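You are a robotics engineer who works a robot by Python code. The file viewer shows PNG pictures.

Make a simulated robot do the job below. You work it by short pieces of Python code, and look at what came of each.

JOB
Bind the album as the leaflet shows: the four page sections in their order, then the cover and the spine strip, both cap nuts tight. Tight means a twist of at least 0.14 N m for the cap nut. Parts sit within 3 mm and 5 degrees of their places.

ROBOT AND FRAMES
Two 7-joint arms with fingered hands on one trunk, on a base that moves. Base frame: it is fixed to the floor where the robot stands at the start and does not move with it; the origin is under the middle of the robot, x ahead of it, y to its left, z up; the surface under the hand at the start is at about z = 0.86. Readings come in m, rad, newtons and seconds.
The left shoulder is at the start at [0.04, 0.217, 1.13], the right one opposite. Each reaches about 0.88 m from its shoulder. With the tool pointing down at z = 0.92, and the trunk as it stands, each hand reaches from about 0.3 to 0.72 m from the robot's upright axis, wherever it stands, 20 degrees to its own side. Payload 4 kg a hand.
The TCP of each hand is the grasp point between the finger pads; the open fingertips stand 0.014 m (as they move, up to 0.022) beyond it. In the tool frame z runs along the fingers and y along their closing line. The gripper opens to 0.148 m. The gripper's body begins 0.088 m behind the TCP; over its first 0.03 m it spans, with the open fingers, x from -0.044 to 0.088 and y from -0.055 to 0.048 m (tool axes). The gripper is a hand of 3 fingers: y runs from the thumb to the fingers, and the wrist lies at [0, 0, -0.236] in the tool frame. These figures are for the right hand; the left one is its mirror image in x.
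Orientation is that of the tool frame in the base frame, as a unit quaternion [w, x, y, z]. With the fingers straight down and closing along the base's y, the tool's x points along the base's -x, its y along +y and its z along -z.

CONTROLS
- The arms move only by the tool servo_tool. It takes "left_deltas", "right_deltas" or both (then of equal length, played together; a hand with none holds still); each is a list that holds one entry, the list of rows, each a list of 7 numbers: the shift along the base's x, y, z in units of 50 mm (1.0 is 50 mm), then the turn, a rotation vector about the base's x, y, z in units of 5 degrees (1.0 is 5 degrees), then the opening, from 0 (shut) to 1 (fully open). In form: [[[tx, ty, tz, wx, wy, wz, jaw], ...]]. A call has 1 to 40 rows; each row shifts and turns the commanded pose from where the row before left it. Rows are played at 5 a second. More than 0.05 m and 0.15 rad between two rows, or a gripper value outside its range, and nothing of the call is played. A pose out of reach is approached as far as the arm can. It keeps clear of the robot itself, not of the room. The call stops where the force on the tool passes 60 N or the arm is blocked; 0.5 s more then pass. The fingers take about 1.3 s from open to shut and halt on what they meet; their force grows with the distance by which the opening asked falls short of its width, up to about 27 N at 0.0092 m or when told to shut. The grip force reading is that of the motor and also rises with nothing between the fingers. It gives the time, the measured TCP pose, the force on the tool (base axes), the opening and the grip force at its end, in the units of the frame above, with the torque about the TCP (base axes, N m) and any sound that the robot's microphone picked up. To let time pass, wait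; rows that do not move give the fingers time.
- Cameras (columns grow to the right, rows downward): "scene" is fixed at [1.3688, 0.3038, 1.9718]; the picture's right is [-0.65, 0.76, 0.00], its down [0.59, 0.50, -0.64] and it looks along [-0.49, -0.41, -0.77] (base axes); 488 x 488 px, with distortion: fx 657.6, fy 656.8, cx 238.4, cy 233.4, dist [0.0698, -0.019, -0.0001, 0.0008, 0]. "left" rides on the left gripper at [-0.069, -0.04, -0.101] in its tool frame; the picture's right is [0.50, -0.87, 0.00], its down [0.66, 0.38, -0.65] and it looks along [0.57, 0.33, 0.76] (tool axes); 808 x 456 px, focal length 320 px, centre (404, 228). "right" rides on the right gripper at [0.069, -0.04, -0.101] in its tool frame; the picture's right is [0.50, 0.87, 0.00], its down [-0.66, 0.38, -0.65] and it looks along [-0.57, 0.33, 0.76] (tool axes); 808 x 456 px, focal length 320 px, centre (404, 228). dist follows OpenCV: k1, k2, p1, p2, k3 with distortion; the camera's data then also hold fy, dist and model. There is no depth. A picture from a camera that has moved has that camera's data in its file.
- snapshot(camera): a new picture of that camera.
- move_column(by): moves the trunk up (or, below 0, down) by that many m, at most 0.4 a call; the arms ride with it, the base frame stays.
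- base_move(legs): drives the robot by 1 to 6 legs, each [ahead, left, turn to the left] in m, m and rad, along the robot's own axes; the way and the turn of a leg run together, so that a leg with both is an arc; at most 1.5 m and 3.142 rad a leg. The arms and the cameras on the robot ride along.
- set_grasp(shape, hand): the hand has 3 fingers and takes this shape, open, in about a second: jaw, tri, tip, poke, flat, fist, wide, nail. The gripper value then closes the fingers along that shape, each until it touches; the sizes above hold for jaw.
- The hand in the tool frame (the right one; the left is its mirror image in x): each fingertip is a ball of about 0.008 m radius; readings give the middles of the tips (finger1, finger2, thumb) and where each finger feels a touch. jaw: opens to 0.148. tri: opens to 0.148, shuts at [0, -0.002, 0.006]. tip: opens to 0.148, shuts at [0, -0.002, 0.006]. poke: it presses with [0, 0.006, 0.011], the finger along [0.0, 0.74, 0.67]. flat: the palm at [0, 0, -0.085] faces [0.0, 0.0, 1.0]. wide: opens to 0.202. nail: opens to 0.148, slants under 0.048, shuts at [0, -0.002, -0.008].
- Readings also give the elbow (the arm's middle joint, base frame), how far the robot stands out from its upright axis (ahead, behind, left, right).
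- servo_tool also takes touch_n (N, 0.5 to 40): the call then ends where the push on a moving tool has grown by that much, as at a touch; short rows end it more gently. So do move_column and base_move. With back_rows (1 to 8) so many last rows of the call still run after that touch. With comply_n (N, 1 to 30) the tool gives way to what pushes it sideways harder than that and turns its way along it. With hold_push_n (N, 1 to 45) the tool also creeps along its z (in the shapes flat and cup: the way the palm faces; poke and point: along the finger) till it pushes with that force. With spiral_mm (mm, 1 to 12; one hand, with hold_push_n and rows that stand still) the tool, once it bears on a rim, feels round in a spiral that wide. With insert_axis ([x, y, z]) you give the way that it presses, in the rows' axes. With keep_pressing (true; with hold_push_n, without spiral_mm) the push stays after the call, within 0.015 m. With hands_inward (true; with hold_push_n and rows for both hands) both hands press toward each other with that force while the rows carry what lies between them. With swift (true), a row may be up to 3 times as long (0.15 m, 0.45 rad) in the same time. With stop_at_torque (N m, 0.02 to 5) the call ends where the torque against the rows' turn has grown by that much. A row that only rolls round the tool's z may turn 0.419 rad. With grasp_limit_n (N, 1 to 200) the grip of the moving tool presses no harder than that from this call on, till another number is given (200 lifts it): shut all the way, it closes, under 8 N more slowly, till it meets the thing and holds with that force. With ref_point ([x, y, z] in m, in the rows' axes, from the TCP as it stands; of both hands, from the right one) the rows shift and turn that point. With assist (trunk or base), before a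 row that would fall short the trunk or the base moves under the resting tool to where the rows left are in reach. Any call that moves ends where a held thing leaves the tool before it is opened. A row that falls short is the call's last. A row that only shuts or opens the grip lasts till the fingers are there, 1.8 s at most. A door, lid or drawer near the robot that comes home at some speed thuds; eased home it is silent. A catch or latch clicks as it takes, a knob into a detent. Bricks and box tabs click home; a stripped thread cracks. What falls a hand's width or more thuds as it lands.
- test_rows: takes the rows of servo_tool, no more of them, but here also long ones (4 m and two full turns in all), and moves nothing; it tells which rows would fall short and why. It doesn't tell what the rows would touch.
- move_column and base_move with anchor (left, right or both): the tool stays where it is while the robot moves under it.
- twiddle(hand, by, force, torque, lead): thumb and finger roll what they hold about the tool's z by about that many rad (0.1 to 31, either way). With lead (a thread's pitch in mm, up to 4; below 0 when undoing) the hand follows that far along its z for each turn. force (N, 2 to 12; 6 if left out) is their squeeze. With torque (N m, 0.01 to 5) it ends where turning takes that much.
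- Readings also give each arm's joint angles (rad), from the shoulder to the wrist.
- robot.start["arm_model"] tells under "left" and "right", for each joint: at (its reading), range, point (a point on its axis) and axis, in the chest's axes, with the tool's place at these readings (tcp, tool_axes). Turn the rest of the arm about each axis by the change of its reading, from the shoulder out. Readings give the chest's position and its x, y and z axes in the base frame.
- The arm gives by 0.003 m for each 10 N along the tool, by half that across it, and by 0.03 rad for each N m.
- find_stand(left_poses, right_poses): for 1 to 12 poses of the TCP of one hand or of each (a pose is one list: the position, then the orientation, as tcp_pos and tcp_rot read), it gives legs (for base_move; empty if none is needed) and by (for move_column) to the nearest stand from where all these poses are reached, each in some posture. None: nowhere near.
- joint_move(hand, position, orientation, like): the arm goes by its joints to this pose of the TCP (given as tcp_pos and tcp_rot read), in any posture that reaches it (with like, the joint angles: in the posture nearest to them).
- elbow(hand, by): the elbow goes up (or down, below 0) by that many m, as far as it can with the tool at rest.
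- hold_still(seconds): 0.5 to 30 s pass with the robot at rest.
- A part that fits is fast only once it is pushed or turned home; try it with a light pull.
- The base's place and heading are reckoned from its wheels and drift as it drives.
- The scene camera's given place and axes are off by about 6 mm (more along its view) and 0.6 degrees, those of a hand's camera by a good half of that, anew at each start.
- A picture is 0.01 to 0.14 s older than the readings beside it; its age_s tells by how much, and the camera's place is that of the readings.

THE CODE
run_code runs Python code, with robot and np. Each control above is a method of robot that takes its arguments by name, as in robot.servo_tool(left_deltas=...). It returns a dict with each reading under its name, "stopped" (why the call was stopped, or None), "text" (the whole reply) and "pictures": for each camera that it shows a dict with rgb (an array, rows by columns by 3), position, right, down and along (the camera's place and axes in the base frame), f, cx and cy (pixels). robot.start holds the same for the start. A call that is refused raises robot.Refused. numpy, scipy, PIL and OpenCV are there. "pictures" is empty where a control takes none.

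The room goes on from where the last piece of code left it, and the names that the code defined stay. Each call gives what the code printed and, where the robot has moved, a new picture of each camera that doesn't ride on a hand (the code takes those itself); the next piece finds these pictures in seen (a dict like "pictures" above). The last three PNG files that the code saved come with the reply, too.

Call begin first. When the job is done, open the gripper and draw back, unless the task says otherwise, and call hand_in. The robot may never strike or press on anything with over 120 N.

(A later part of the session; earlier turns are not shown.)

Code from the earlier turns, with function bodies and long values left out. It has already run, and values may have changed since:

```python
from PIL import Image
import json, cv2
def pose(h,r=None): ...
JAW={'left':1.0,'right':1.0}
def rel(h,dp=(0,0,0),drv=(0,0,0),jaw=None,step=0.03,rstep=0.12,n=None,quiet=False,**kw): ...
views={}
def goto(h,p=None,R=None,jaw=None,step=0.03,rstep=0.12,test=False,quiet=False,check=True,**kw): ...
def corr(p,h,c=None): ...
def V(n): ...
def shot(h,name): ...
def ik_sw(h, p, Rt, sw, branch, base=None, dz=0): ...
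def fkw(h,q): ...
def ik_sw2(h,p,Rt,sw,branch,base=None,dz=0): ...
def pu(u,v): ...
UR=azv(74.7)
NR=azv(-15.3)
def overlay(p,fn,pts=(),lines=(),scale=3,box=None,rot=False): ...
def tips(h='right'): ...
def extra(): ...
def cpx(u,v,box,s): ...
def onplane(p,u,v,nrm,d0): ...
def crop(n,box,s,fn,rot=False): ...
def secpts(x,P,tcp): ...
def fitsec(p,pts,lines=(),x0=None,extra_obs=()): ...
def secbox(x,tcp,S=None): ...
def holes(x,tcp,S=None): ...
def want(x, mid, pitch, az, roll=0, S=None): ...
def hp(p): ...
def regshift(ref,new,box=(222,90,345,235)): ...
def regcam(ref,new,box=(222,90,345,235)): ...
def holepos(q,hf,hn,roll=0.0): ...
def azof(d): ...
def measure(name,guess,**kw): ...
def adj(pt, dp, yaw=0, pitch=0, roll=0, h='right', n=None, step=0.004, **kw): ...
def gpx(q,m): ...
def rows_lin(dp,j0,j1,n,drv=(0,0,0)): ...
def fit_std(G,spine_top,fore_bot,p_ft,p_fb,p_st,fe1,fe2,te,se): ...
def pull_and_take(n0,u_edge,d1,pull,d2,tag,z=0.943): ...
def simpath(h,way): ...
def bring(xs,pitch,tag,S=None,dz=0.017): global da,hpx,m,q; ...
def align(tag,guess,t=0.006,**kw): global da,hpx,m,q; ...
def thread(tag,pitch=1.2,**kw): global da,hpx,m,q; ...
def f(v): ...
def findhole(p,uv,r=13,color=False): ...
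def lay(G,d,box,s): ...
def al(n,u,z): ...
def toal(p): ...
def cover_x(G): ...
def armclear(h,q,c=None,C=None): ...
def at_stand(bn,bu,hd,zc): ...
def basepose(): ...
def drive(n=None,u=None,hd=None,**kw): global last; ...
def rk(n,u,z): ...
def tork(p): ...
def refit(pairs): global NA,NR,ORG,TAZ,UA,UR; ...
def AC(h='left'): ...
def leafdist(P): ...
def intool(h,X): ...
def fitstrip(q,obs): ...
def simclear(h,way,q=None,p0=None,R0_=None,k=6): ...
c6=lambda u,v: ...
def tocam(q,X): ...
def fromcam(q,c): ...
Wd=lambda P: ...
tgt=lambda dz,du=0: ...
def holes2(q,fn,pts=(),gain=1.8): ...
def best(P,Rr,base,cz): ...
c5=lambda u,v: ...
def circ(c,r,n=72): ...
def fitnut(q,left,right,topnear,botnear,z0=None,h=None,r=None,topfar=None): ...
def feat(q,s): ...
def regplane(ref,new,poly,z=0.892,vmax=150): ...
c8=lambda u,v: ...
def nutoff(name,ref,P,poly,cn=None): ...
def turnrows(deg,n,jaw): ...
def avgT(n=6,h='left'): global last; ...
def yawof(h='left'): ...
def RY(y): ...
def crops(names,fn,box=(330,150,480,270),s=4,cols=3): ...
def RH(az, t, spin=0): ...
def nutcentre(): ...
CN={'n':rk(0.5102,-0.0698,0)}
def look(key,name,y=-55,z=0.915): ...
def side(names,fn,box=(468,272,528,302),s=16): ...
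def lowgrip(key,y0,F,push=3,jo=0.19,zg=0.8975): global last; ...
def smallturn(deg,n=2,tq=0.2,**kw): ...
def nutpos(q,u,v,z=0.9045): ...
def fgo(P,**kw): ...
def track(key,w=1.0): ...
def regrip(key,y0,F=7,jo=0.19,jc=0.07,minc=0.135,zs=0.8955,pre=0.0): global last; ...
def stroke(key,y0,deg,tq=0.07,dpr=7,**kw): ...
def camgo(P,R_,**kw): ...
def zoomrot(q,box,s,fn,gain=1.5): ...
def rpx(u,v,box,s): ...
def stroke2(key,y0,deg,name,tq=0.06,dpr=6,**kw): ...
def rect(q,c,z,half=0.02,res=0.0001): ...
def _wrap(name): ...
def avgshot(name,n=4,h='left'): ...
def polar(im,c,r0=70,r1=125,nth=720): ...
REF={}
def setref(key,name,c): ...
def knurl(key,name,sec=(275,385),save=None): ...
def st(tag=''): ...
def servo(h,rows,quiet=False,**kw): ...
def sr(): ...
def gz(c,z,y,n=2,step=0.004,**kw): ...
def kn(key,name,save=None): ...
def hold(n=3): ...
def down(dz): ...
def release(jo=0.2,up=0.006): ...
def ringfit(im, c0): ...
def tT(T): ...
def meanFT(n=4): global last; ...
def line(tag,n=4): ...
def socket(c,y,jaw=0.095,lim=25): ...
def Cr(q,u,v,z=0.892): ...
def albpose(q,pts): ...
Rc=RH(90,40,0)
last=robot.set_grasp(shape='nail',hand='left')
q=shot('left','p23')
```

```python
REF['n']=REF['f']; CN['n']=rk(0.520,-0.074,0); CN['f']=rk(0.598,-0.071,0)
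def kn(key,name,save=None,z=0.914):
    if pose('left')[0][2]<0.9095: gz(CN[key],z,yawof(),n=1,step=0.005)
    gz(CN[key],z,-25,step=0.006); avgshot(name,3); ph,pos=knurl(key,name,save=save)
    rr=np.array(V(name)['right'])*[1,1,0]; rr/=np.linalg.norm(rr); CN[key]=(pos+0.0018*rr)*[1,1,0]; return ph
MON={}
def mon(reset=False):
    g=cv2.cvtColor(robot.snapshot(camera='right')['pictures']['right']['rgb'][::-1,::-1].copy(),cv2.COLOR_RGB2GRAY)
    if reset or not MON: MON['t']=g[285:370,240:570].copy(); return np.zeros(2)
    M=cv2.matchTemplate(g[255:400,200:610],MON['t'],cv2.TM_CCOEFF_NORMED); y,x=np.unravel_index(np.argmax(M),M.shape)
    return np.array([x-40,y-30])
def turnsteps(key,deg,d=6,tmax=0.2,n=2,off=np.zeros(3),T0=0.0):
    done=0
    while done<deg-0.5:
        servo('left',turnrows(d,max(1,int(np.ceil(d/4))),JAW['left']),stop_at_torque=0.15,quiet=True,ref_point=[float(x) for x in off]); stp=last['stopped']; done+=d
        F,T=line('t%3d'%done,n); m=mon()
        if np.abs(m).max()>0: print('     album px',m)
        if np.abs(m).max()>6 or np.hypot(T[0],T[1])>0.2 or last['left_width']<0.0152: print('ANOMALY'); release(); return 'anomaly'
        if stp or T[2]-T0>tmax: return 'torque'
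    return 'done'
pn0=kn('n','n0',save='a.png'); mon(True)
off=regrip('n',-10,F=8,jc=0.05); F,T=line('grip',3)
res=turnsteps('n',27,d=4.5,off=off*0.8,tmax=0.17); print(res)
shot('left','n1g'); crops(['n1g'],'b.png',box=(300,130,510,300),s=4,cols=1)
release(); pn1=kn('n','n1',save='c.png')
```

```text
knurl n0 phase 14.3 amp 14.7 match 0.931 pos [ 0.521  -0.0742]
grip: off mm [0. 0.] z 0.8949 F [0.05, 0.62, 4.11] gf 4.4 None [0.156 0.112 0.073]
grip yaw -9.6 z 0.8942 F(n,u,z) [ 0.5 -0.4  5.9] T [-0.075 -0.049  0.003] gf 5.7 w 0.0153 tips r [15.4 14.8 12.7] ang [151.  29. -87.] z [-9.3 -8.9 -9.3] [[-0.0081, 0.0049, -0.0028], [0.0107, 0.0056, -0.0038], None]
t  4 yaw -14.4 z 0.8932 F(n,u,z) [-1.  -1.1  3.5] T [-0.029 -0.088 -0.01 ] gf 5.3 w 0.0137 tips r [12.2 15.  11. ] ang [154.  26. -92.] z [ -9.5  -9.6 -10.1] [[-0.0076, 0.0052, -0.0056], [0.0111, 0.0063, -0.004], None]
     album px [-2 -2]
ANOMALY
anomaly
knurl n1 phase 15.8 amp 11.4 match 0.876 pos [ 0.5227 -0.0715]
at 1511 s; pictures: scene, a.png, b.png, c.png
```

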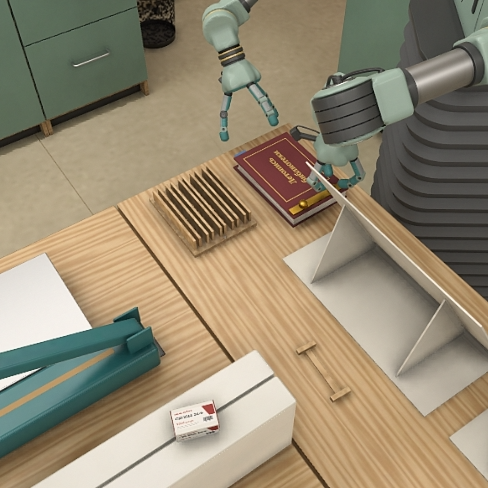

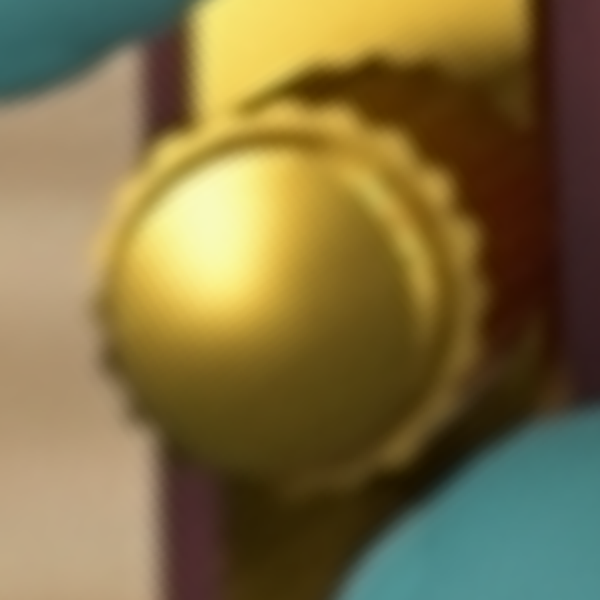

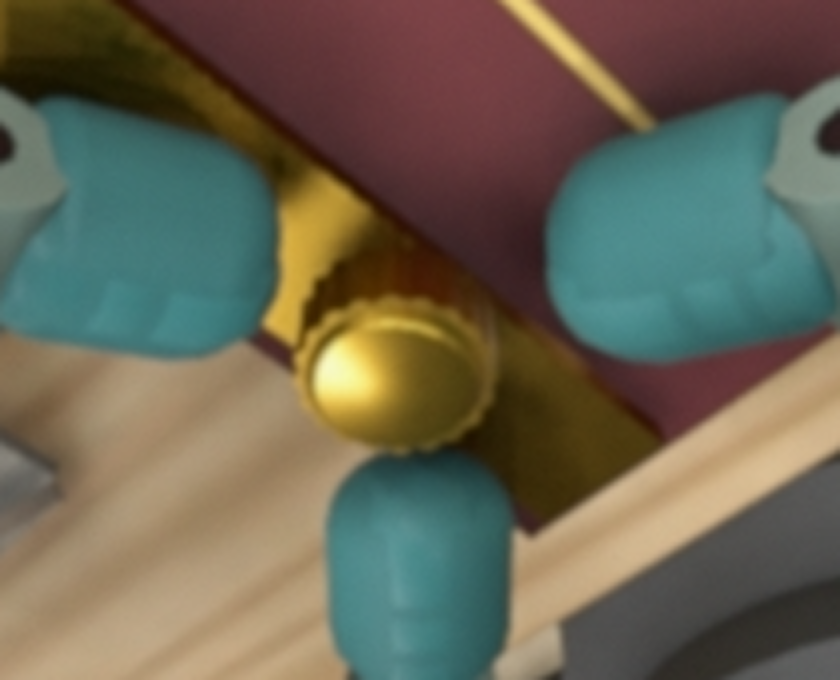

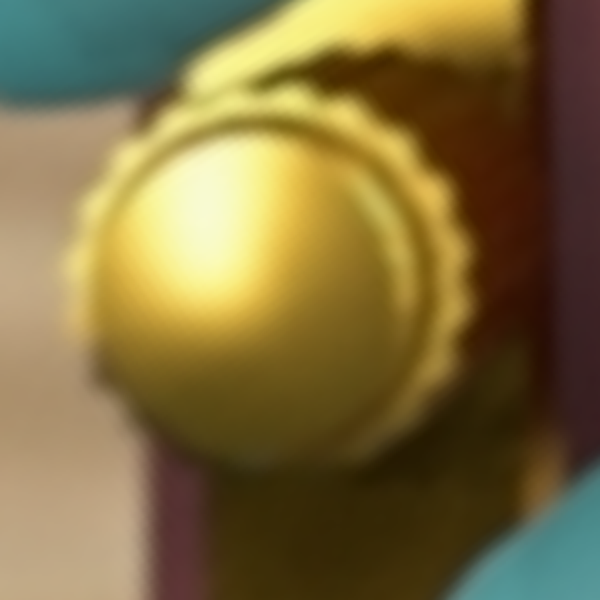

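```python
from scipy.ndimage import gaussian_filter
def nutfit(name,c0,save=None,quiet=False):
    q=V(name); im=rect(q,c0,0.9045,half=0.02,res=0.0001); g=gaussian_filter(np.sqrt(im.astype(np.float32)+10),(1.5,1.5,0))
    gy,gx=np.gradient(g,axis=(0,1))
    teal=(im[...,1].astype(int)-im[...,0]>15); teal=cv2.dilate(teal.astype(np.uint8),np.ones((15,15),np.uint8))>0
    gx[teal]=0; gy[teal]=0
    th=np.radians(np.arange(0,360,1.5)); best=(-1,None)
    def samp(A,X,Y): return cv2.remap(A,X.astype(np.float32),Y.astype(np.float32),cv2.INTER_LINEAR)
    def score(cx,cy,ph,R=96.5,a=3.0):
        r=R+a*np.cos(20*(th-np.radians(ph))); X=(cx+r*np.cos(th))[None]; Y=(cy+r*np.sin(th))[None]
        G=samp(gx,X,Y)[0]*np.cos(th)[:,None]+samp(gy,X,Y)[0]*np.sin(th)[:,None]
        return np.sqrt(np.linalg.norm(G,axis=1)).mean()
    S=[(score(cx,cy,0,a=0),cx,cy) for cx in range(150,251,3) for cy in range(150,251,3)]
    _,cx,cy=max(S)
    S=[(score(x,y,0,a=0),x,y) for x in np.arange(cx-4,cx+4.1,0.5) for y in np.arange(cy-4,cy+4.1,0.5)]; _,cx,cy=max(S)
    # phase: bright teeth against the dark flank on the side facing the camera
    d=np.array(q['position'])-c0; a0=np.degrees(np.arctan2(-d@NR,-d@UR))%360
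    P=polar(im,(cx,cy),91,105).astype(float).sum(2).mean(0)
    idx=np.arange(int((a0-55)*2),int((a0+55)*2)); s=P[idx%720]; t=idx*np.pi/360
    s=s-np.polyval(np.polyfit(t,s,3),t); w=np.hanning(len(s)); z=(s*w*np.exp(1j*20*t)).sum()/w.sum(); ph=np.degrees(np.angle(z))/20%18
    pos=(c0-(cy-199.5)*1e-4*NR-(cx-199.5)*1e-4*UR)*[1,1,0]
    if not quiet: print(name,'phase %.1f amp %.1f'%(ph,abs(z)),'pos',np.round(tork(pos)[:2],4))
    v=im.copy(); cv2.circle(v,(int(cx),int(cy)),97,(255,255,255),1)
    for k in range(20): a=np.radians(ph+18*k); cv2.circle(v,(int(cx+112*np.cos(a)),int(cy+112*np.sin(a))),2,(0,255,255),-1)
    return ph,pos,v
vs=[nutfit(n,c)[2] for n,c in (('n0',rk(0.521,-0.074,0)),('n1',rk(0.522,-0.072,0)),('k0',rk(0.58,-0.076,0)),('k1',rk(0.58,-0.076,0)),('k2',rk(0.58,-0.076,0)),('p23',rk(0.521,-0.074,0)),('g0',rk(0.58,-0.076,0)),('g3',rk(0.58,-0.076,0)),('g5',rk(0.58,-0.076,0)))]
Image.fromarray(np.vstack([np.hstack(vs[i:i+3]) for i in (0,3,6)])).save('a.png')
```

```text
n0 phase 15.9 amp 21.1 pos [ 0.5212 -0.0738]
n1 phase 5.9 amp 22.0 pos [ 0.5236 -0.0705]
k0 phase 17.2 amp 15.4 pos [ 0.5813 -0.0758]
k1 phase 17.7 amp 13.9 pos [ 0.5799 -0.0761]
k2 phase 17.2 amp 15.0 pos [ 0.5798 -0.0745]
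p23 phase 0.4 amp 21.6 pos [ 0.5222 -0.0741]
g0 phase 10.3 amp 14.7 pos [ 0.5805 -0.0766]
g3 phase 9.5 amp 12.1 pos [ 0.5787 -0.0783]
g5 phase 12.3 amp 12.1 pos [ 0.5786 -0.0769]
at 1511 s; pictures: a.png
```

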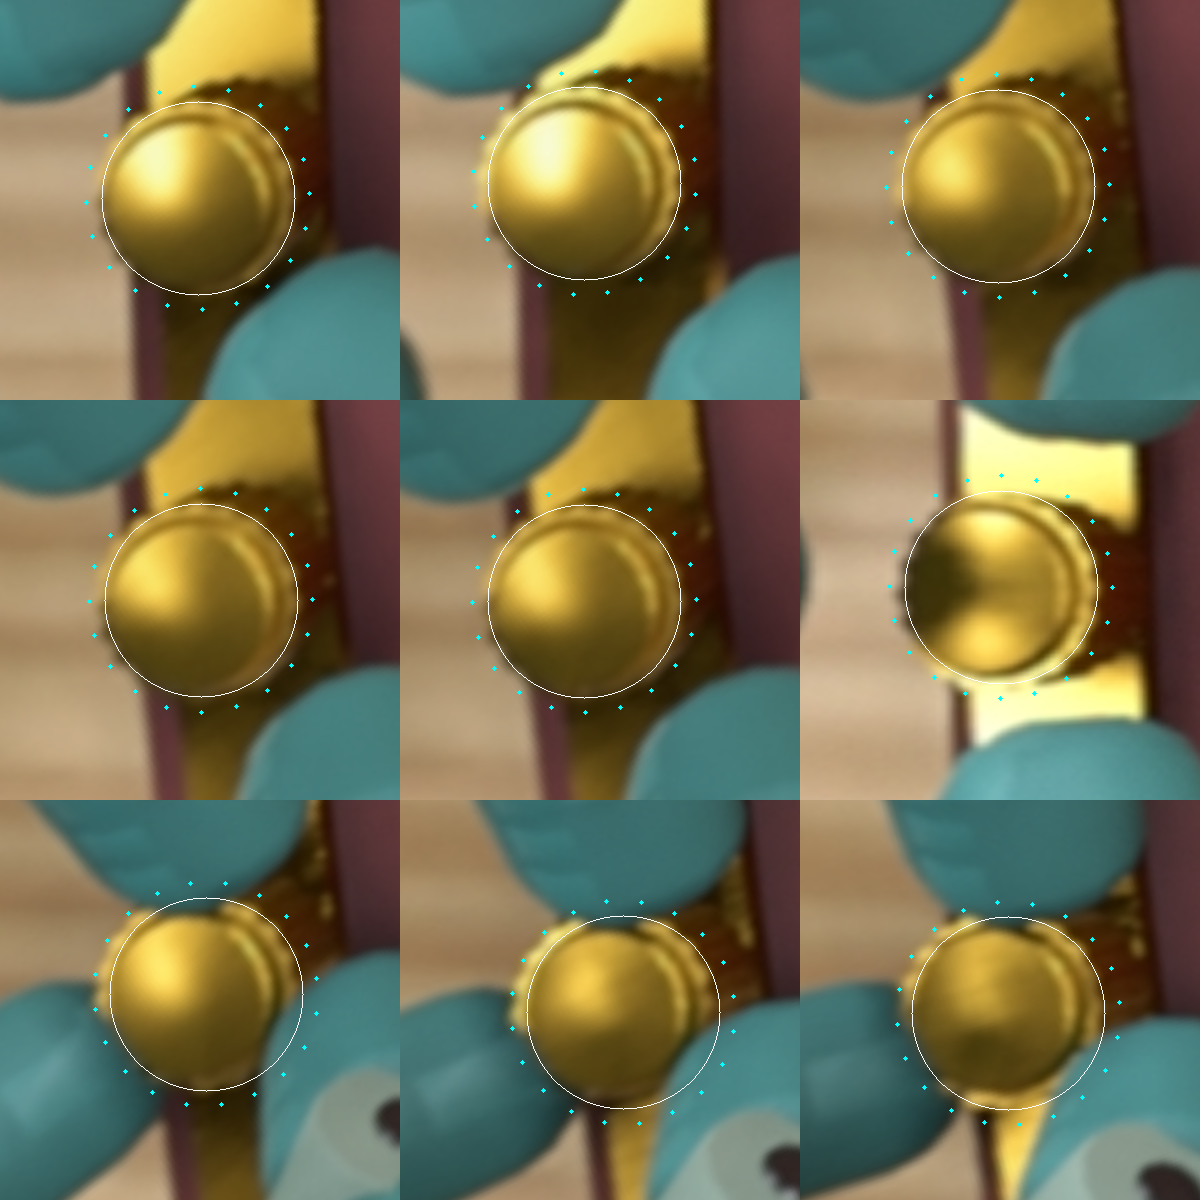

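```python
def nutfit2(name,c0,R=96.5,show=True,z0=0.9045):
    q=V(name); im=rect(q,c0,z0,half=0.02,res=0.0001); f=im.astype(np.float32)
    g=gaussian_filter(np.sqrt(f+10),(1.5,1.5,0)); gy,gx=np.gradient(g,axis=(0,1))
    teal=(f[...,2]>0.8*f[...,0])&(f[...,1]>0.95*f[...,0]); teal=cv2.dilate(teal.astype(np.uint8),cv2.getStructuringElement(cv2.MORPH_ELLIPSE,(25,25)))>0
    gx[teal]=0; gy[teal]=0
    th=np.radians(np.arange(0,360,1.5))
    def samp(A,X,Y): return cv2.remap(A,X.astype(np.float32),Y.astype(np.float32),cv2.INTER_LINEAR)
    d=np.array(q['position'])-c0; a0=np.arctan2(-d@NR,-d@UR); near=np.cos(th-a0)>0.35
    def score(cx,cy,ph=0,a=0):
        r=R+a*np.cos(20*(th-np.radians(ph))); X=(cx+r*np.cos(th))[None]; Y=(cy+r*np.sin(th))[None]
        G=samp(gx,X,Y)[0]*np.cos(th)[:,None]+samp(gy,X,Y)[0]*np.sin(th)[:,None]
        s=np.where(near,np.clip(-G[:,1],0,None)*1.5,np.linalg.norm(G,axis=1))
        return np.sqrt(s).mean()
    _,cx,cy=max((score(cx,cy),cx,cy) for cx in range(155,246,3) for cy in range(155,246,3))
    _,cx,cy=max((score(x,y),x,y) for x in np.arange(cx-4,cx+4.1,0.5) for y in np.arange(cy-4,cy+4.1,0.5))
    P=polar(im,(cx,cy),91,105).astype(float).sum(2).mean(0); ok=polar(teal.astype(np.float32),(cx,cy),91,105).max(0)<0.5
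    s=P-gaussian_filter(P,14,mode='wrap'); t=np.arange(720)*np.pi/360
    w=np.clip(np.cos(t-a0)-0.5,0,None)*gaussian_filter(ok.astype(float),4,mode='wrap')**2
    z=(s*w*np.exp(1j*20*t)).sum()/w.sum(); ph=np.degrees(np.angle(z))/20%18
    pos=(c0-(cy-199.5)*1e-4*NR-(cx-199.5)*1e-4*UR)*[1,1,0]
    if show: print(name,'phase %.1f amp %.1f'%(ph,abs(z)),'pos',np.round(tork(pos)[:2],4))
    v=im.copy()
    for k in range(20): a=np.radians(ph+18*k); cv2.circle(v,(int(round(cx+108*np.cos(a))),int(round(cy+108*np.sin(a)))),2,(0,255,255),-1)
    return ph,pos,v[int(cy)-130:int(cy)+130,int(cx)-130:int(cx)+130]
vs=[nutfit2(n,rk(0.58,-0.076,0))[2] for n in ('k0','k1','g0','g1','g2','g3','g4','g5','k2')]
Image.fromarray(np.vstack([np.hstack(vs[i:i+3]) for i in (0,3,6)])).resize((1300,1300),Image.BICUBIC).save('a.png')
nutfit2('p0',rk(0.585,-0.079,0)); nutfit2('n0',rk(0.521,-0.074,0)); nutfit2('n1',rk(0.521,-0.074,0)); nutfit2('p23',rk(0.521,-0.074,0));nutfit2('p22',rk(0.521,-0.052,0));nutfit2('p9',rk(0.58,-0.076,0));nutfit2('p14',rk(0.58,-0.076,0));
```

```text
k0 phase 16.0 amp 13.5 pos [ 0.5812 -0.076 ]
k1 phase 17.8 amp 13.0 pos [ 0.5799 -0.0761]
g0 phase 9.8 amp 19.6 pos [ 0.5804 -0.0766]
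g1 phase 9.6 amp 15.4 pos [ 0.5794 -0.0758]
g2 phase 8.6 amp 13.4 pos [ 0.5801 -0.077 ]
g3 phase 8.9 amp 14.3 pos [ 0.5785 -0.0782]
g4 phase 10.4 amp 15.2 pos [ 0.5795 -0.0753]
g5 phase 10.7 amp 13.0 pos [ 0.5785 -0.077 ]
k2 phase 15.7 amp 13.4 pos [ 0.5796 -0.0747]
p0 phase 17.6 amp 12.8 pos [ 0.5855 -0.0785]
n0 phase 15.6 amp 17.9 pos [ 0.5212 -0.0739]
n1 phase 5.8 amp 19.9 pos [ 0.5236 -0.0705]
p23 phase 17.5 amp 19.3 pos [ 0.5221 -0.0742]
p22 phase 3.0 amp 8.1 pos [ 0.5215 -0.0517]
p9 phase 13.8 amp 13.2 pos [ 0.5821 -0.0756]
p14 phase 10.2 amp 16.9 pos [ 0.5806 -0.0765]
at 1511 s; pictures: a.png
```

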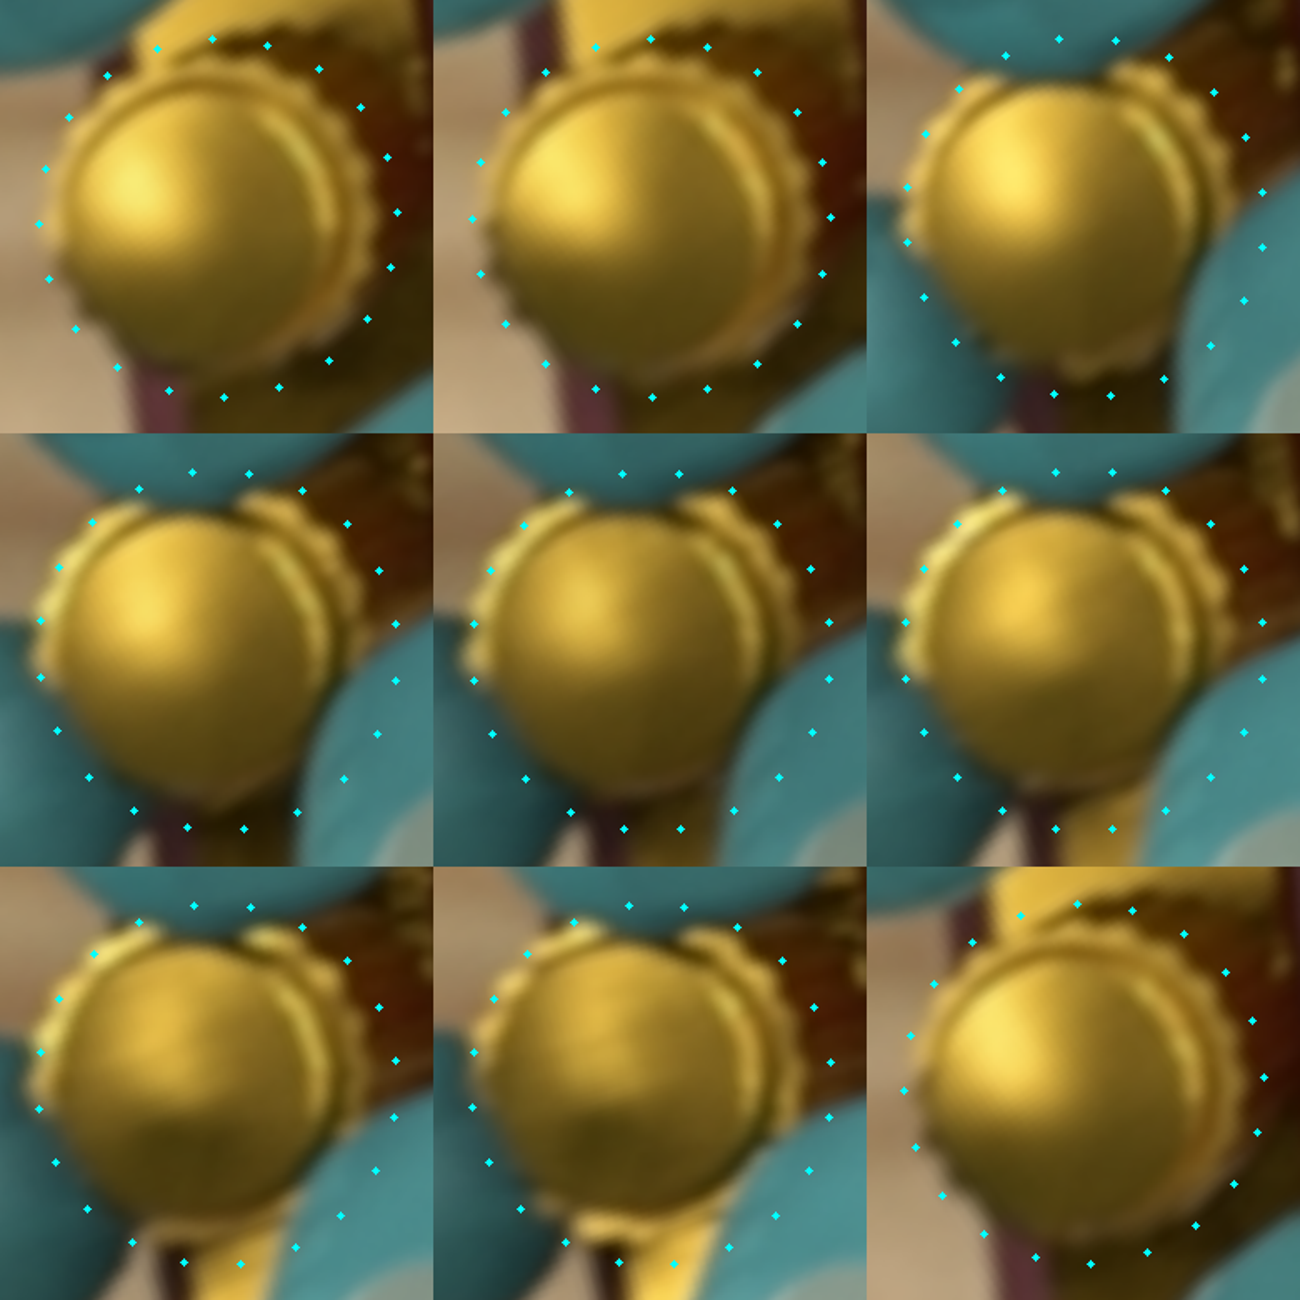

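```python
VS={}
def kn(key,name,z=0.914,y=-25):
    if pose('left')[0][2]<z-0.004: gz(CN[key],z,yawof(),n=1,step=0.005)
    gz(CN[key],z,y,step=0.006); avgshot(name,3); ph,pos,v=nutfit2(name,CN[key]); VS[name]=v
    rr=np.array(V(name)['right'])*[1,1,0]; rr/=np.linalg.norm(rr); CN[key]=(pos+0.0018*rr)*[1,1,0]; return ph
def showk(ns,fn): Image.fromarray(np.hstack([cv2.resize(VS[n],(500,500),interpolation=cv2.INTER_CUBIC) for n in ns])).save(fn)
def regrip2(key,y0,F=8,jc=0.05,zt=0.8964):
    global last
    gz(CN[key],0.905,y0,n=1,step=0.005)
    if armclear('left',np.array(last['left_joint angles']))[0]<0.135: last=robot.elbow(hand='left',by=0.04)
    gz(CN[key],0.8985,y0,n=3,step=0.003)
    for k in range(8):
        p=pose('left')[0]
        if p[2]<=zt+0.0003: break
        dxy=(CN[key]-p)*[1,1,0]*0.5
        servo('left',[list(np.r_[dxy[:2],-min(0.0008,p[2]-zt)]/0.05)+[0,0,0,JAW['left']]]+hold(2),quiet=True)
        if last['left_mean force'][2]>1.5: break
    print('pre z %.4f'%pose('left')[0][2],'xy err',np.round(tT(pose('left')[0]-CN[key])[:2]*1e3,1),last['left_mean force'])
    servo('left',rows_lin((0,0,0),JAW['left'],jc,4)+[[0,0,0,0,0,0,jc]]*3,grasp_limit_n=F,quiet=True)
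    c=nutcentre(); off=np.zeros(3) if c is None else pose('left')[1].apply(c)*[1,1,0]
    print('off',np.round(tT(off)[:2]*1e3,1)); line('grip',1); return off
pa=kn('n','n2'); mon(True)
off=regrip2('n',-20)
res=turnsteps('n',32,d=8,off=off*0.8,tmax=0.17,n=3); print(res)
release(); pb=kn('n','n3'); showk(['n2','n3'],'a.png')
```

```text
n2 phase 5.7 amp 20.3 pos [ 0.5235 -0.0711]
pre z 0.8957 xy err [ 1. -1.] [0.09, 0.25, 0.22]
off [-1.  1.]
grip yaw -20.1 z 0.8976 F(n,u,z) [-0.7  1.8  2.2] T [-0.022  0.003  0.02 ] gf 8.4 w 0.0195 tips r [14.3 16.8 15.1] ang [154.  28. -90.] z [ -9.6 -10.   -9.9] [[-0.007, 0.0057, -0.0061], [0.01, 0.0048, -0.0059], [0.0015, -0.0093, -0.007]]
t  8 yaw -28.1 z 0.8978 F(n,u,z) [-0.6  0.6  2.9] T [-0.001 -0.007  0.003] gf 7.8 w 0.0194 tips r [14.1 16.7 15.1] ang [152.  31. -90.] z [-11.6  -9.7  -9.9] [[-0.0069, 0.005, -0.0062], [0.0089, 0.0042, -0.0055], [-0.0011, -0.0105, -0.0064]]
     album px [2 2]
t 16 yaw -36.0 z 0.8980 F(n,u,z) [-0.   0.4  6.1] T [-0.001  0.003  0.007] gf 8.1 w 0.0194 tips r [14.1 15.4 15. ] ang [152.  32. -91.] z [-11.6 -10.3  -9.4] [[-0.0072, 0.0039, -0.0066], [0.0092, 0.0052, -0.0053], [-0.0002, -0.0102, -0.0049]]
     album px [2 1]
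t 24 yaw -43.8 z 0.8979 F(n,u,z) [0.2 0.  5.7] T [0.    0.011 0.04 ] gf 8.0 w 0.0194 tips r [14.1 15.9 15. ] ang [152.  28. -91.] z [-11.6  -9.8  -9.4] [[-0.0078, 0.0042, -0.0057], [0.0089, 0.0052, -0.0063], [0.0007, -0.0104, -0.0056]]
     album px [2 1]
t 32 yaw -52.0 z 0.8980 F(n,u,z) [ 1.  -0.5  4.6] T [0.017 0.013 0.05 ] gf 8.1 w 0.0190 tips r [14.1 15.8 14.9] ang [152.  27. -90.] z [-11.6  -9.3  -9.9] [[-0.0074, 0.0032, -0.0063], [0.0087, 0.0052, -0.0056], [0.0024, -0.0094, -0.0054]]
     album px [1 1]
done
n3 phase 4.4 amp 19.0 pos [ 0.524  -0.0722]
at 1534 s; pictures: scene, a.png
```

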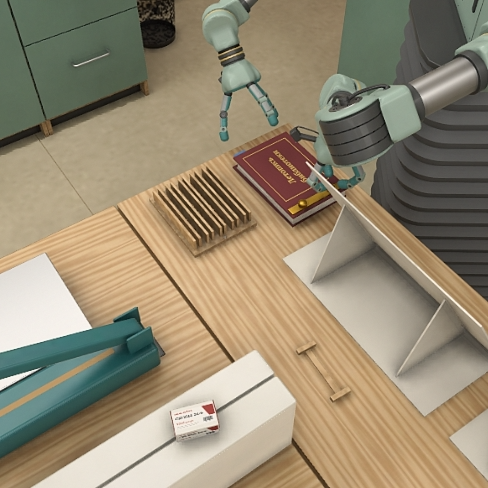

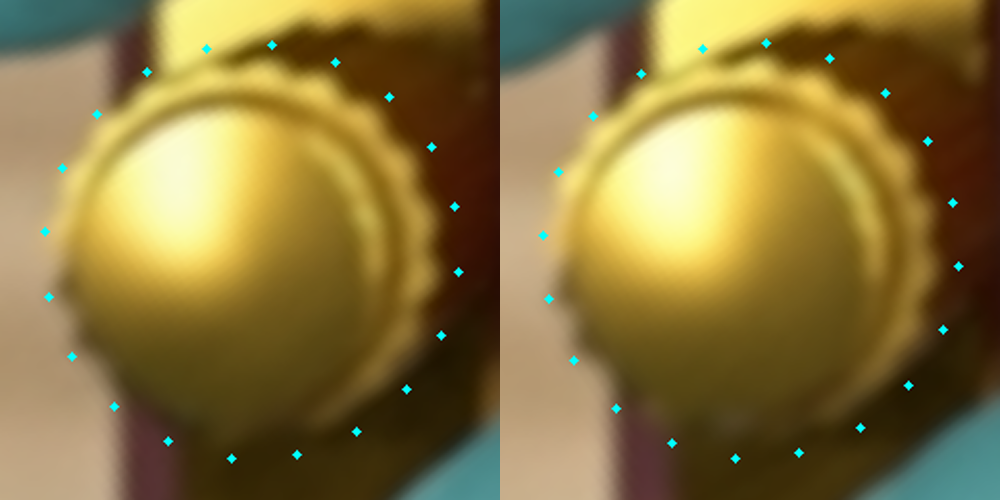

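```python
mon(True)
off=regrip2('n',-15)
servo('left',hold(4),grasp_limit_n=14,quiet=True); line('14N',2); print(mon())
shot('left','q0'); shot('right','q0r')
res=turnsteps('n',24,d=8,off=off*0.8,tmax=0.19,n=3); print(res)
shot('left','q1'); crops(['q0','q1'],'a.png',box=(330,150,490,290),s=4,cols=2)
q=avgshot('q1r',3,'right'); zoomrot(q,(330,180,420,245),10,'b.png',gain=1.3)
```

```text
pre z 0.8961 xy err [ 0. -1.] [-0.09, -0.15, -0.06]
off [-1. -0.]
grip yaw -15.1 z 0.8973 F(n,u,z) [-0.2  0.5  2.3] T [-0.044 -0.025 -0.02 ] gf 8.3 w 0.0187 tips r [14.9 16.4 16.2] ang [153.  30. -91.] z [ -9.6  -9.8 -10.3] [[-0.0075, 0.0049, -0.005], [0.0093, 0.004, -0.0068], [-0.0015, -0.009, -0.0067]]
14N yaw -15.1 z 0.8973 F(n,u,z) [ 0.2 -0.8  2.3] T [-0.008  0.024 -0.01 ] gf 14.1 w 0.0182 tips r [13.8 16.4 15.3] ang [149.  30. -93.] z [-10.2  -9.8 -10.5] [[-0.0067, 0.0051, -0.0046], [0.0095, 0.0043, -0.0053], [-0.0003, -0.0102, -0.005]]
[2 1]
t  8 yaw -22.7 z 0.8978 F(n,u,z) [0.1 0.3 1.6] T [-0.006 -0.002  0.033] gf 9.8 w 0.0181 tips r [13.8 14.4 15.3] ang [149.  29. -93.] z [-10.2  -9.7 -10.5] [[-0.0072, 0.0052, -0.0053], [0.0085, 0.0046, -0.0046], [-0.0004, -0.01, -0.0061]]
     album px [2 1]
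t 16 yaw -30.9 z 0.8981 F(n,u,z) [ 1.3 -2.1  1. ] T [ 0.007 -0.012  0.043] gf 14.1 w 0.0181 tips r [15.  14.4 15.3] ang [150.  29. -93.] z [ -9.8  -9.7 -10.5] [[-0.0078, 0.0039, -0.0038], [0.0076, 0.0036, -0.0043], [0.0002, -0.0098, -0.0045]]
     album px [1 1]
t 24 yaw -38.4 z 0.8983 F(n,u,z) [-2.4  0.7  1.3] T [ 0.01  -0.011  0.027] gf 14.1 w 0.0174 tips r [13.7 14.4 16.1] ang [151.  29. -89.] z [-10.8  -9.7 -10.6] [[-0.0085, 0.003, -0.0038], [0.0084, 0.0053, -0.0041], [0.0003, -0.0098, -0.0037]]
     album px [2 2]
done
at 1551 s; pictures: scene, a.png, b.png
```

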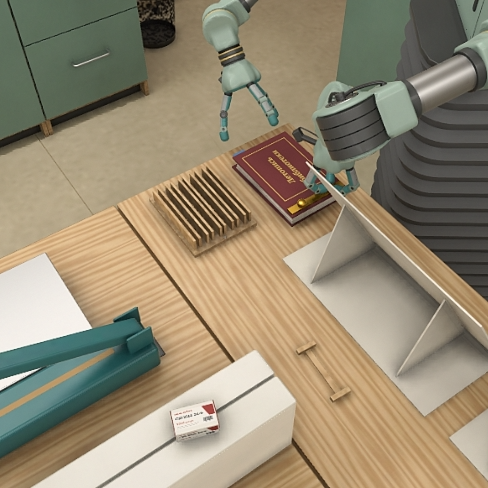

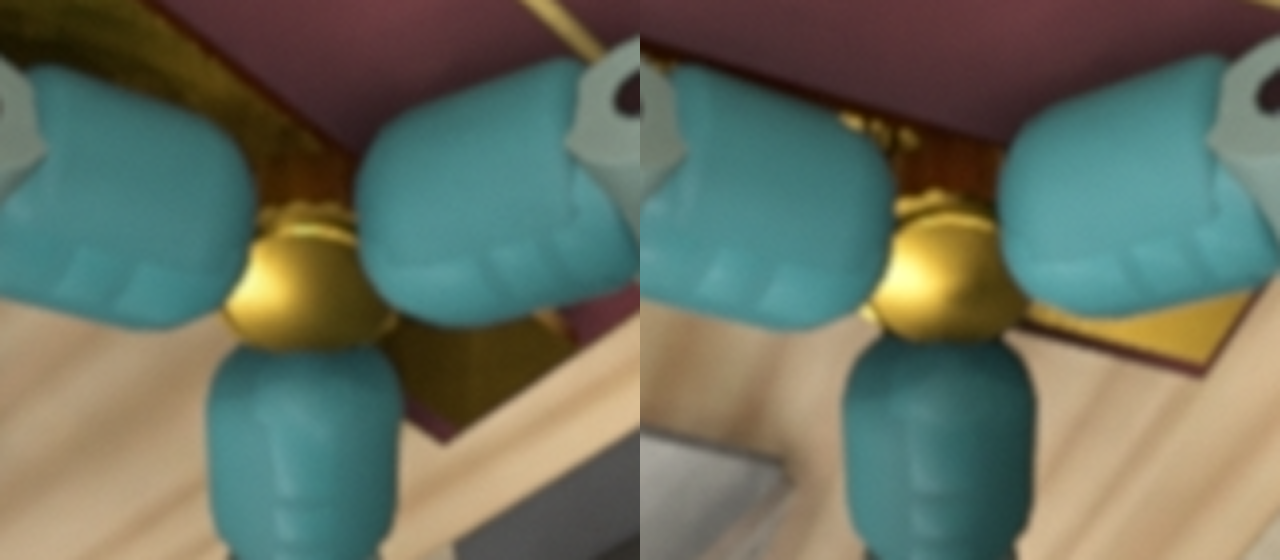

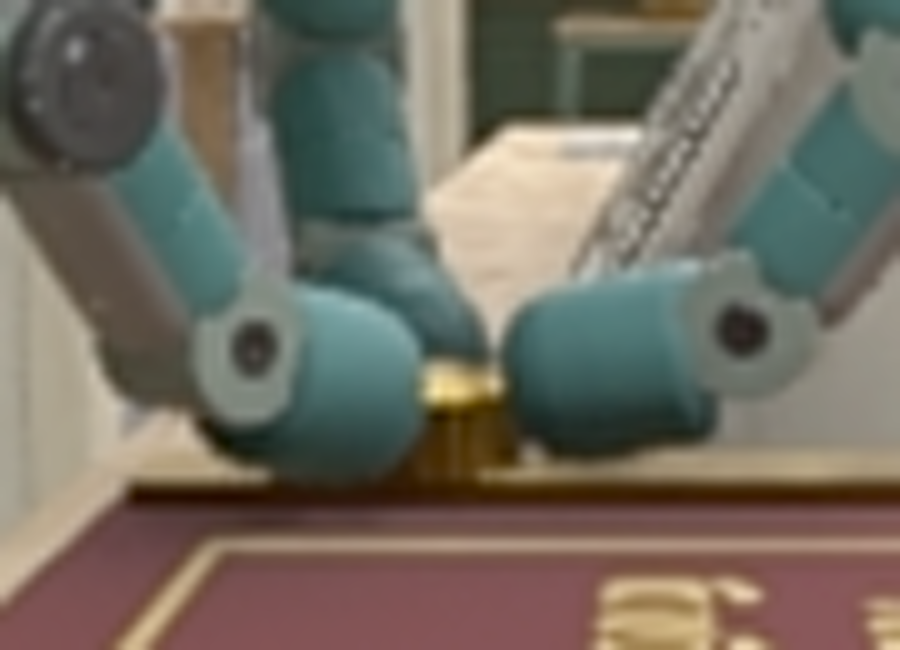

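```python
ns=['r0']; avgshot('r0',4); avgshot('r0r',4,'right')
for k in range(5):
    servo('left',turnrows(3,1,JAW['left']),stop_at_torque=0.15,quiet=True,ref_point=[float(x) for x in off*0.8]); line('s',2)
    n_='r%d'%(k+1); avgshot(n_,4); avgshot(n_+'r',4,'right'); ns.append(n_)
    if last['left_width']<0.0152: release(); break
def gam(im): return ((im/255.)**0.7*255).astype(np.uint8)
Image.fromarray(np.vstack([cv2.resize(gam(views[n]['rgb'][188:216,375:435]),None,fx=12,fy=7,interpolation=cv2.INTER_CUBIC) for n in ns])).save('a.png')
Image.fromarray(np.vstack([cv2.resize(gam(views[n+'r']['rgb'][::-1,::-1][214:232,355:395]),None,fx=18,fy=10,interpolation=cv2.INTER_CUBIC) for n in ns])).save('b.png')
print(mon())
```

```text
s yaw -41.6 z 0.8983 F(n,u,z) [-1.9  0.3  3.4] T [0.019 0.022 0.06 ] gf 14.2 w 0.0174 tips r [13.7 14.4 16.1] ang [151.  29. -89.] z [-10.8  -9.7 -10.6] [[-0.0081, 0.0024, -0.004], [0.0077, 0.0044, -0.004], [0.0002, -0.0104, -0.0038]]
s yaw -44.9 z 0.8982 F(n,u,z) [-1.9 -0.4  3.1] T [0.013 0.025 0.04 ] gf 14.5 w 0.0179 tips r [13.7 14.4 16.1] ang [151.  29. -89.] z [-10.8  -9.7 -10.6] [[-0.0087, 0.0022, -0.0044], [0.0081, 0.004, -0.0043], [0.0004, -0.0108, -0.0036]]
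s yaw -47.6 z 0.8982 F(n,u,z) [-0.8 -0.7  2.9] T [-0.002  0.005  0.03 ] gf 14.3 w 0.0179 tips r [13.7 14.4 16.1] ang [151.  29. -89.] z [-10.8  -9.7 -10.6] [[-0.0079, 0.0036, -0.0044], [0.008, 0.0045, -0.0044], [0.0008, -0.0104, -0.0037]]
s yaw -50.5 z 0.8982 F(n,u,z) [0.7 0.4 3.5] T [0.011 0.03  0.05 ] gf 14.7 w 0.0179 tips r [13.7 14.4 16.1] ang [151.  29. -89.] z [-10.8  -9.7 -10.6] [[-0.0082, 0.0031, -0.0034], [0.0087, 0.0047, -0.0048], [0.0013, -0.0099, -0.0047]]
s yaw -53.9 z 0.8982 F(n,u,z) [-0.  -0.7  3.2] T [0.03  0.02  0.045] gf 14.0 w 0.0179 tips r [13.7 14.4 16.1] ang [151.  29. -89.] z [-10.8  -9.7 -10.6] [[-0.0079, 0.0034, -0.0041], [0.0083, 0.0048, -0.0033], [0.0012, -0.0096, -0.0037]]
[2 1]
at 1559 s; pictures: scene, a.png, b.png
```

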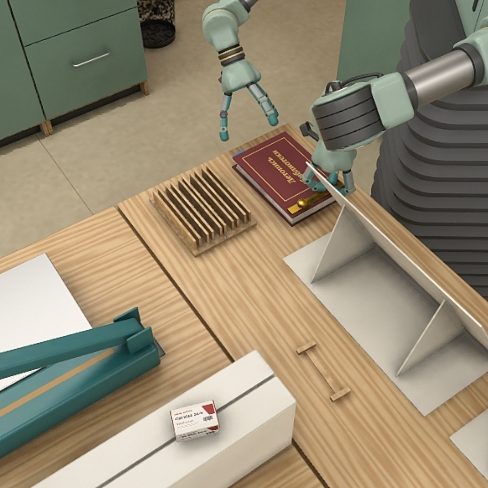

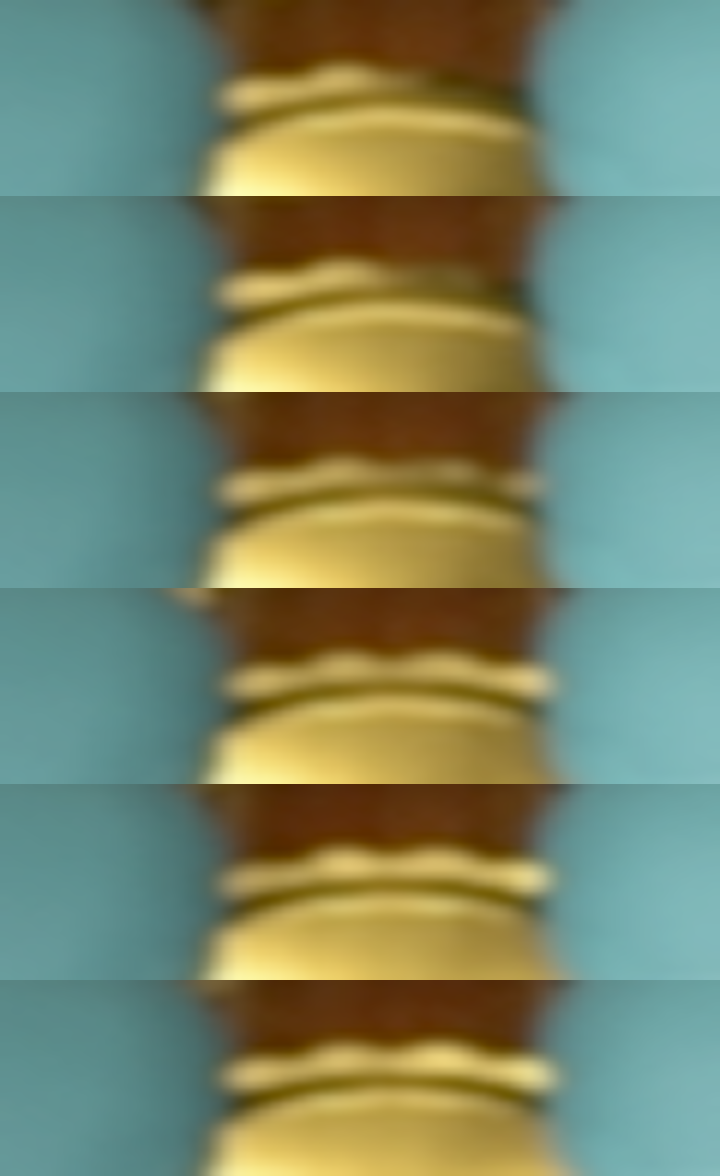

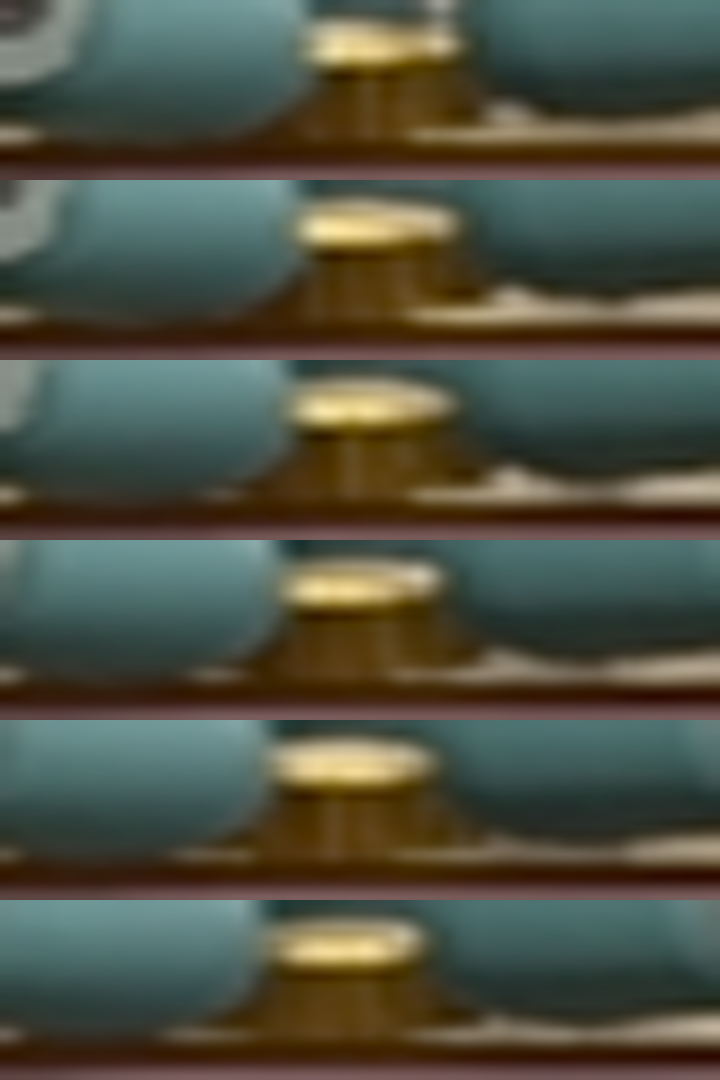

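```python
def teethrun(prefix,steps,d,off,tmax=0.19,n=3,fn='a.png'):
    ns=[prefix+'0']; avgshot(ns[0],2); res='done'
    for k in range(steps):
        servo('left',turnrows(d,int(np.ceil(d/4)),JAW['left']),stop_at_torque=0.12,quiet=True,ref_point=[float(x) for x in off]); stp=last['stopped']
        F,T=line('s',n); n_=prefix+str(k+1); avgshot(n_,2); ns.append(n_); m=mon()
        if np.abs(m).max()>3: print('    album px',m)
        if np.abs(m).max()>8 or np.hypot(T[0],T[1])>0.2 or last['left_width']<0.0152: print('ANOMALY'); release(); res='anomaly'; break
        if stp or T[2]>tmax: res='torque'; break
    Image.fromarray(np.vstack([cv2.resize(gam(views[n]['rgb'][190:212,375:435]),None,fx=12,fy=5,interpolation=cv2.INTER_CUBIC) for n in ns])).save(fn)
    return res
print(teethrun('u',8,5.5,off*0.8)); AC()
```

```text
s yaw -59.2 z 0.8980 F(n,u,z) [-1.6  0.6  3.3] T [0.026 0.016 0.033] gf 14.1 w 0.0182 tips r [13.6 14.9 16.1] ang [154.  29. -89.] z [-11.  -10.3 -10.6] [[-0.0077, 0.0036, -0.0038], [0.0077, 0.0053, -0.0037], [0.001, -0.0112, -0.0038]]
s yaw -64.7 z 0.8995 F(n,u,z) [-1.5  0.3  3.8] T [ 0.001 -0.003  0.067] gf 14.0 w 0.0180 tips r [13.7 14.9 16.1] ang [152.  29. -89.] z [-10.1 -10.3 -10.6] [[-0.0073, 0.0018, -0.0038], [0.0084, 0.0047, -0.004], [0.002, -0.0103, -0.0036]]
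s yaw -70.0 z 0.8999 F(n,u,z) [-1.6 -0.2  1. ] T [0.023 0.004 0.07 ] gf 14.2 w 0.0174 tips r [13.7 14.8 16.3] ang [152.  27. -91.] z [-10.1  -8.9  -8.8] [[-0.0086, 0.0017, -0.0029], [0.0085, 0.0049, -0.0038], [0.0025, -0.0111, -0.0043]]
s yaw -75.8 z 0.8988 F(n,u,z) [ 0.3 -0.2  3.5] T [0.001 0.007 0.083] gf 14.3 w 0.0172 tips r [13.7 14.8 16.9] ang [152.  27. -90.] z [-10.1  -8.9 -10.3] [[-0.0081, 0.0029, -0.0026], [0.0077, 0.0048, -0.0044], [0.0023, -0.0119, -0.0033]]
s yaw -81.2 z 0.8989 F(n,u,z) [ 1.2 -2.1  0.7] T [0.017 0.013 0.063] gf 14.0 w 0.0174 tips r [13.7 15.3 16.9] ang [152.  33. -90.] z [-10.1  -9.8 -10.3] [[-0.0073, 0.0023, -0.003], [0.0082, 0.0043, -0.0041], [0.0005, -0.0102, -0.0041]]
s yaw -86.7 z 0.8986 F(n,u,z) [ 1.7 -2.7 -0.1] T [0.001 0.018 0.077] gf 14.0 w 0.0183 tips r [13.7 15.3 16.9] ang [152.  33. -90.] z [-10.1  -9.8 -10.3] [[-0.0075, 0.0034, -0.0042], [0.009, 0.0046, -0.0041], [0.0012, -0.0102, -0.0035]]
s yaw -92.2 z 0.8987 F(n,u,z) [ 1.7 -2.1  0.6] T [0.049 0.002 0.067] gf 14.0 w 0.0176 tips r [13.7 15.3 16.9] ang [152.  33. -90.] z [-10.1  -9.8 -10.3] [[-0.0083, 0.0024, -0.0037], [0.0077, 0.005, -0.0036], [0.0017, -0.01, -0.0039]]
s yaw -97.7 z 0.8992 F(n,u,z) [ 2.7 -0.8  1.6] T [ 0.015 -0.013  0.077] gf 14.0 w 0.0175 tips r [13.7 15.3 16.9] ang [152.  33. -90.] z [-10.1  -9.8 -10.3] [[-0.0081, 0.0018, -0.0037], [0.0077, 0.0055, -0.0039], [0.0024, -0.0103, -0.0038]]
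done
clear [0.164 0.115 0.074] tcp [ 0.5219 -0.0745  0.8992] [1.541, 0.569, -2.258, 2.197, -2.393, 1.222, -1.227] elbow [0.6671 0.1087 1.2917]
at 1578 s; pictures: scene, a.png
```

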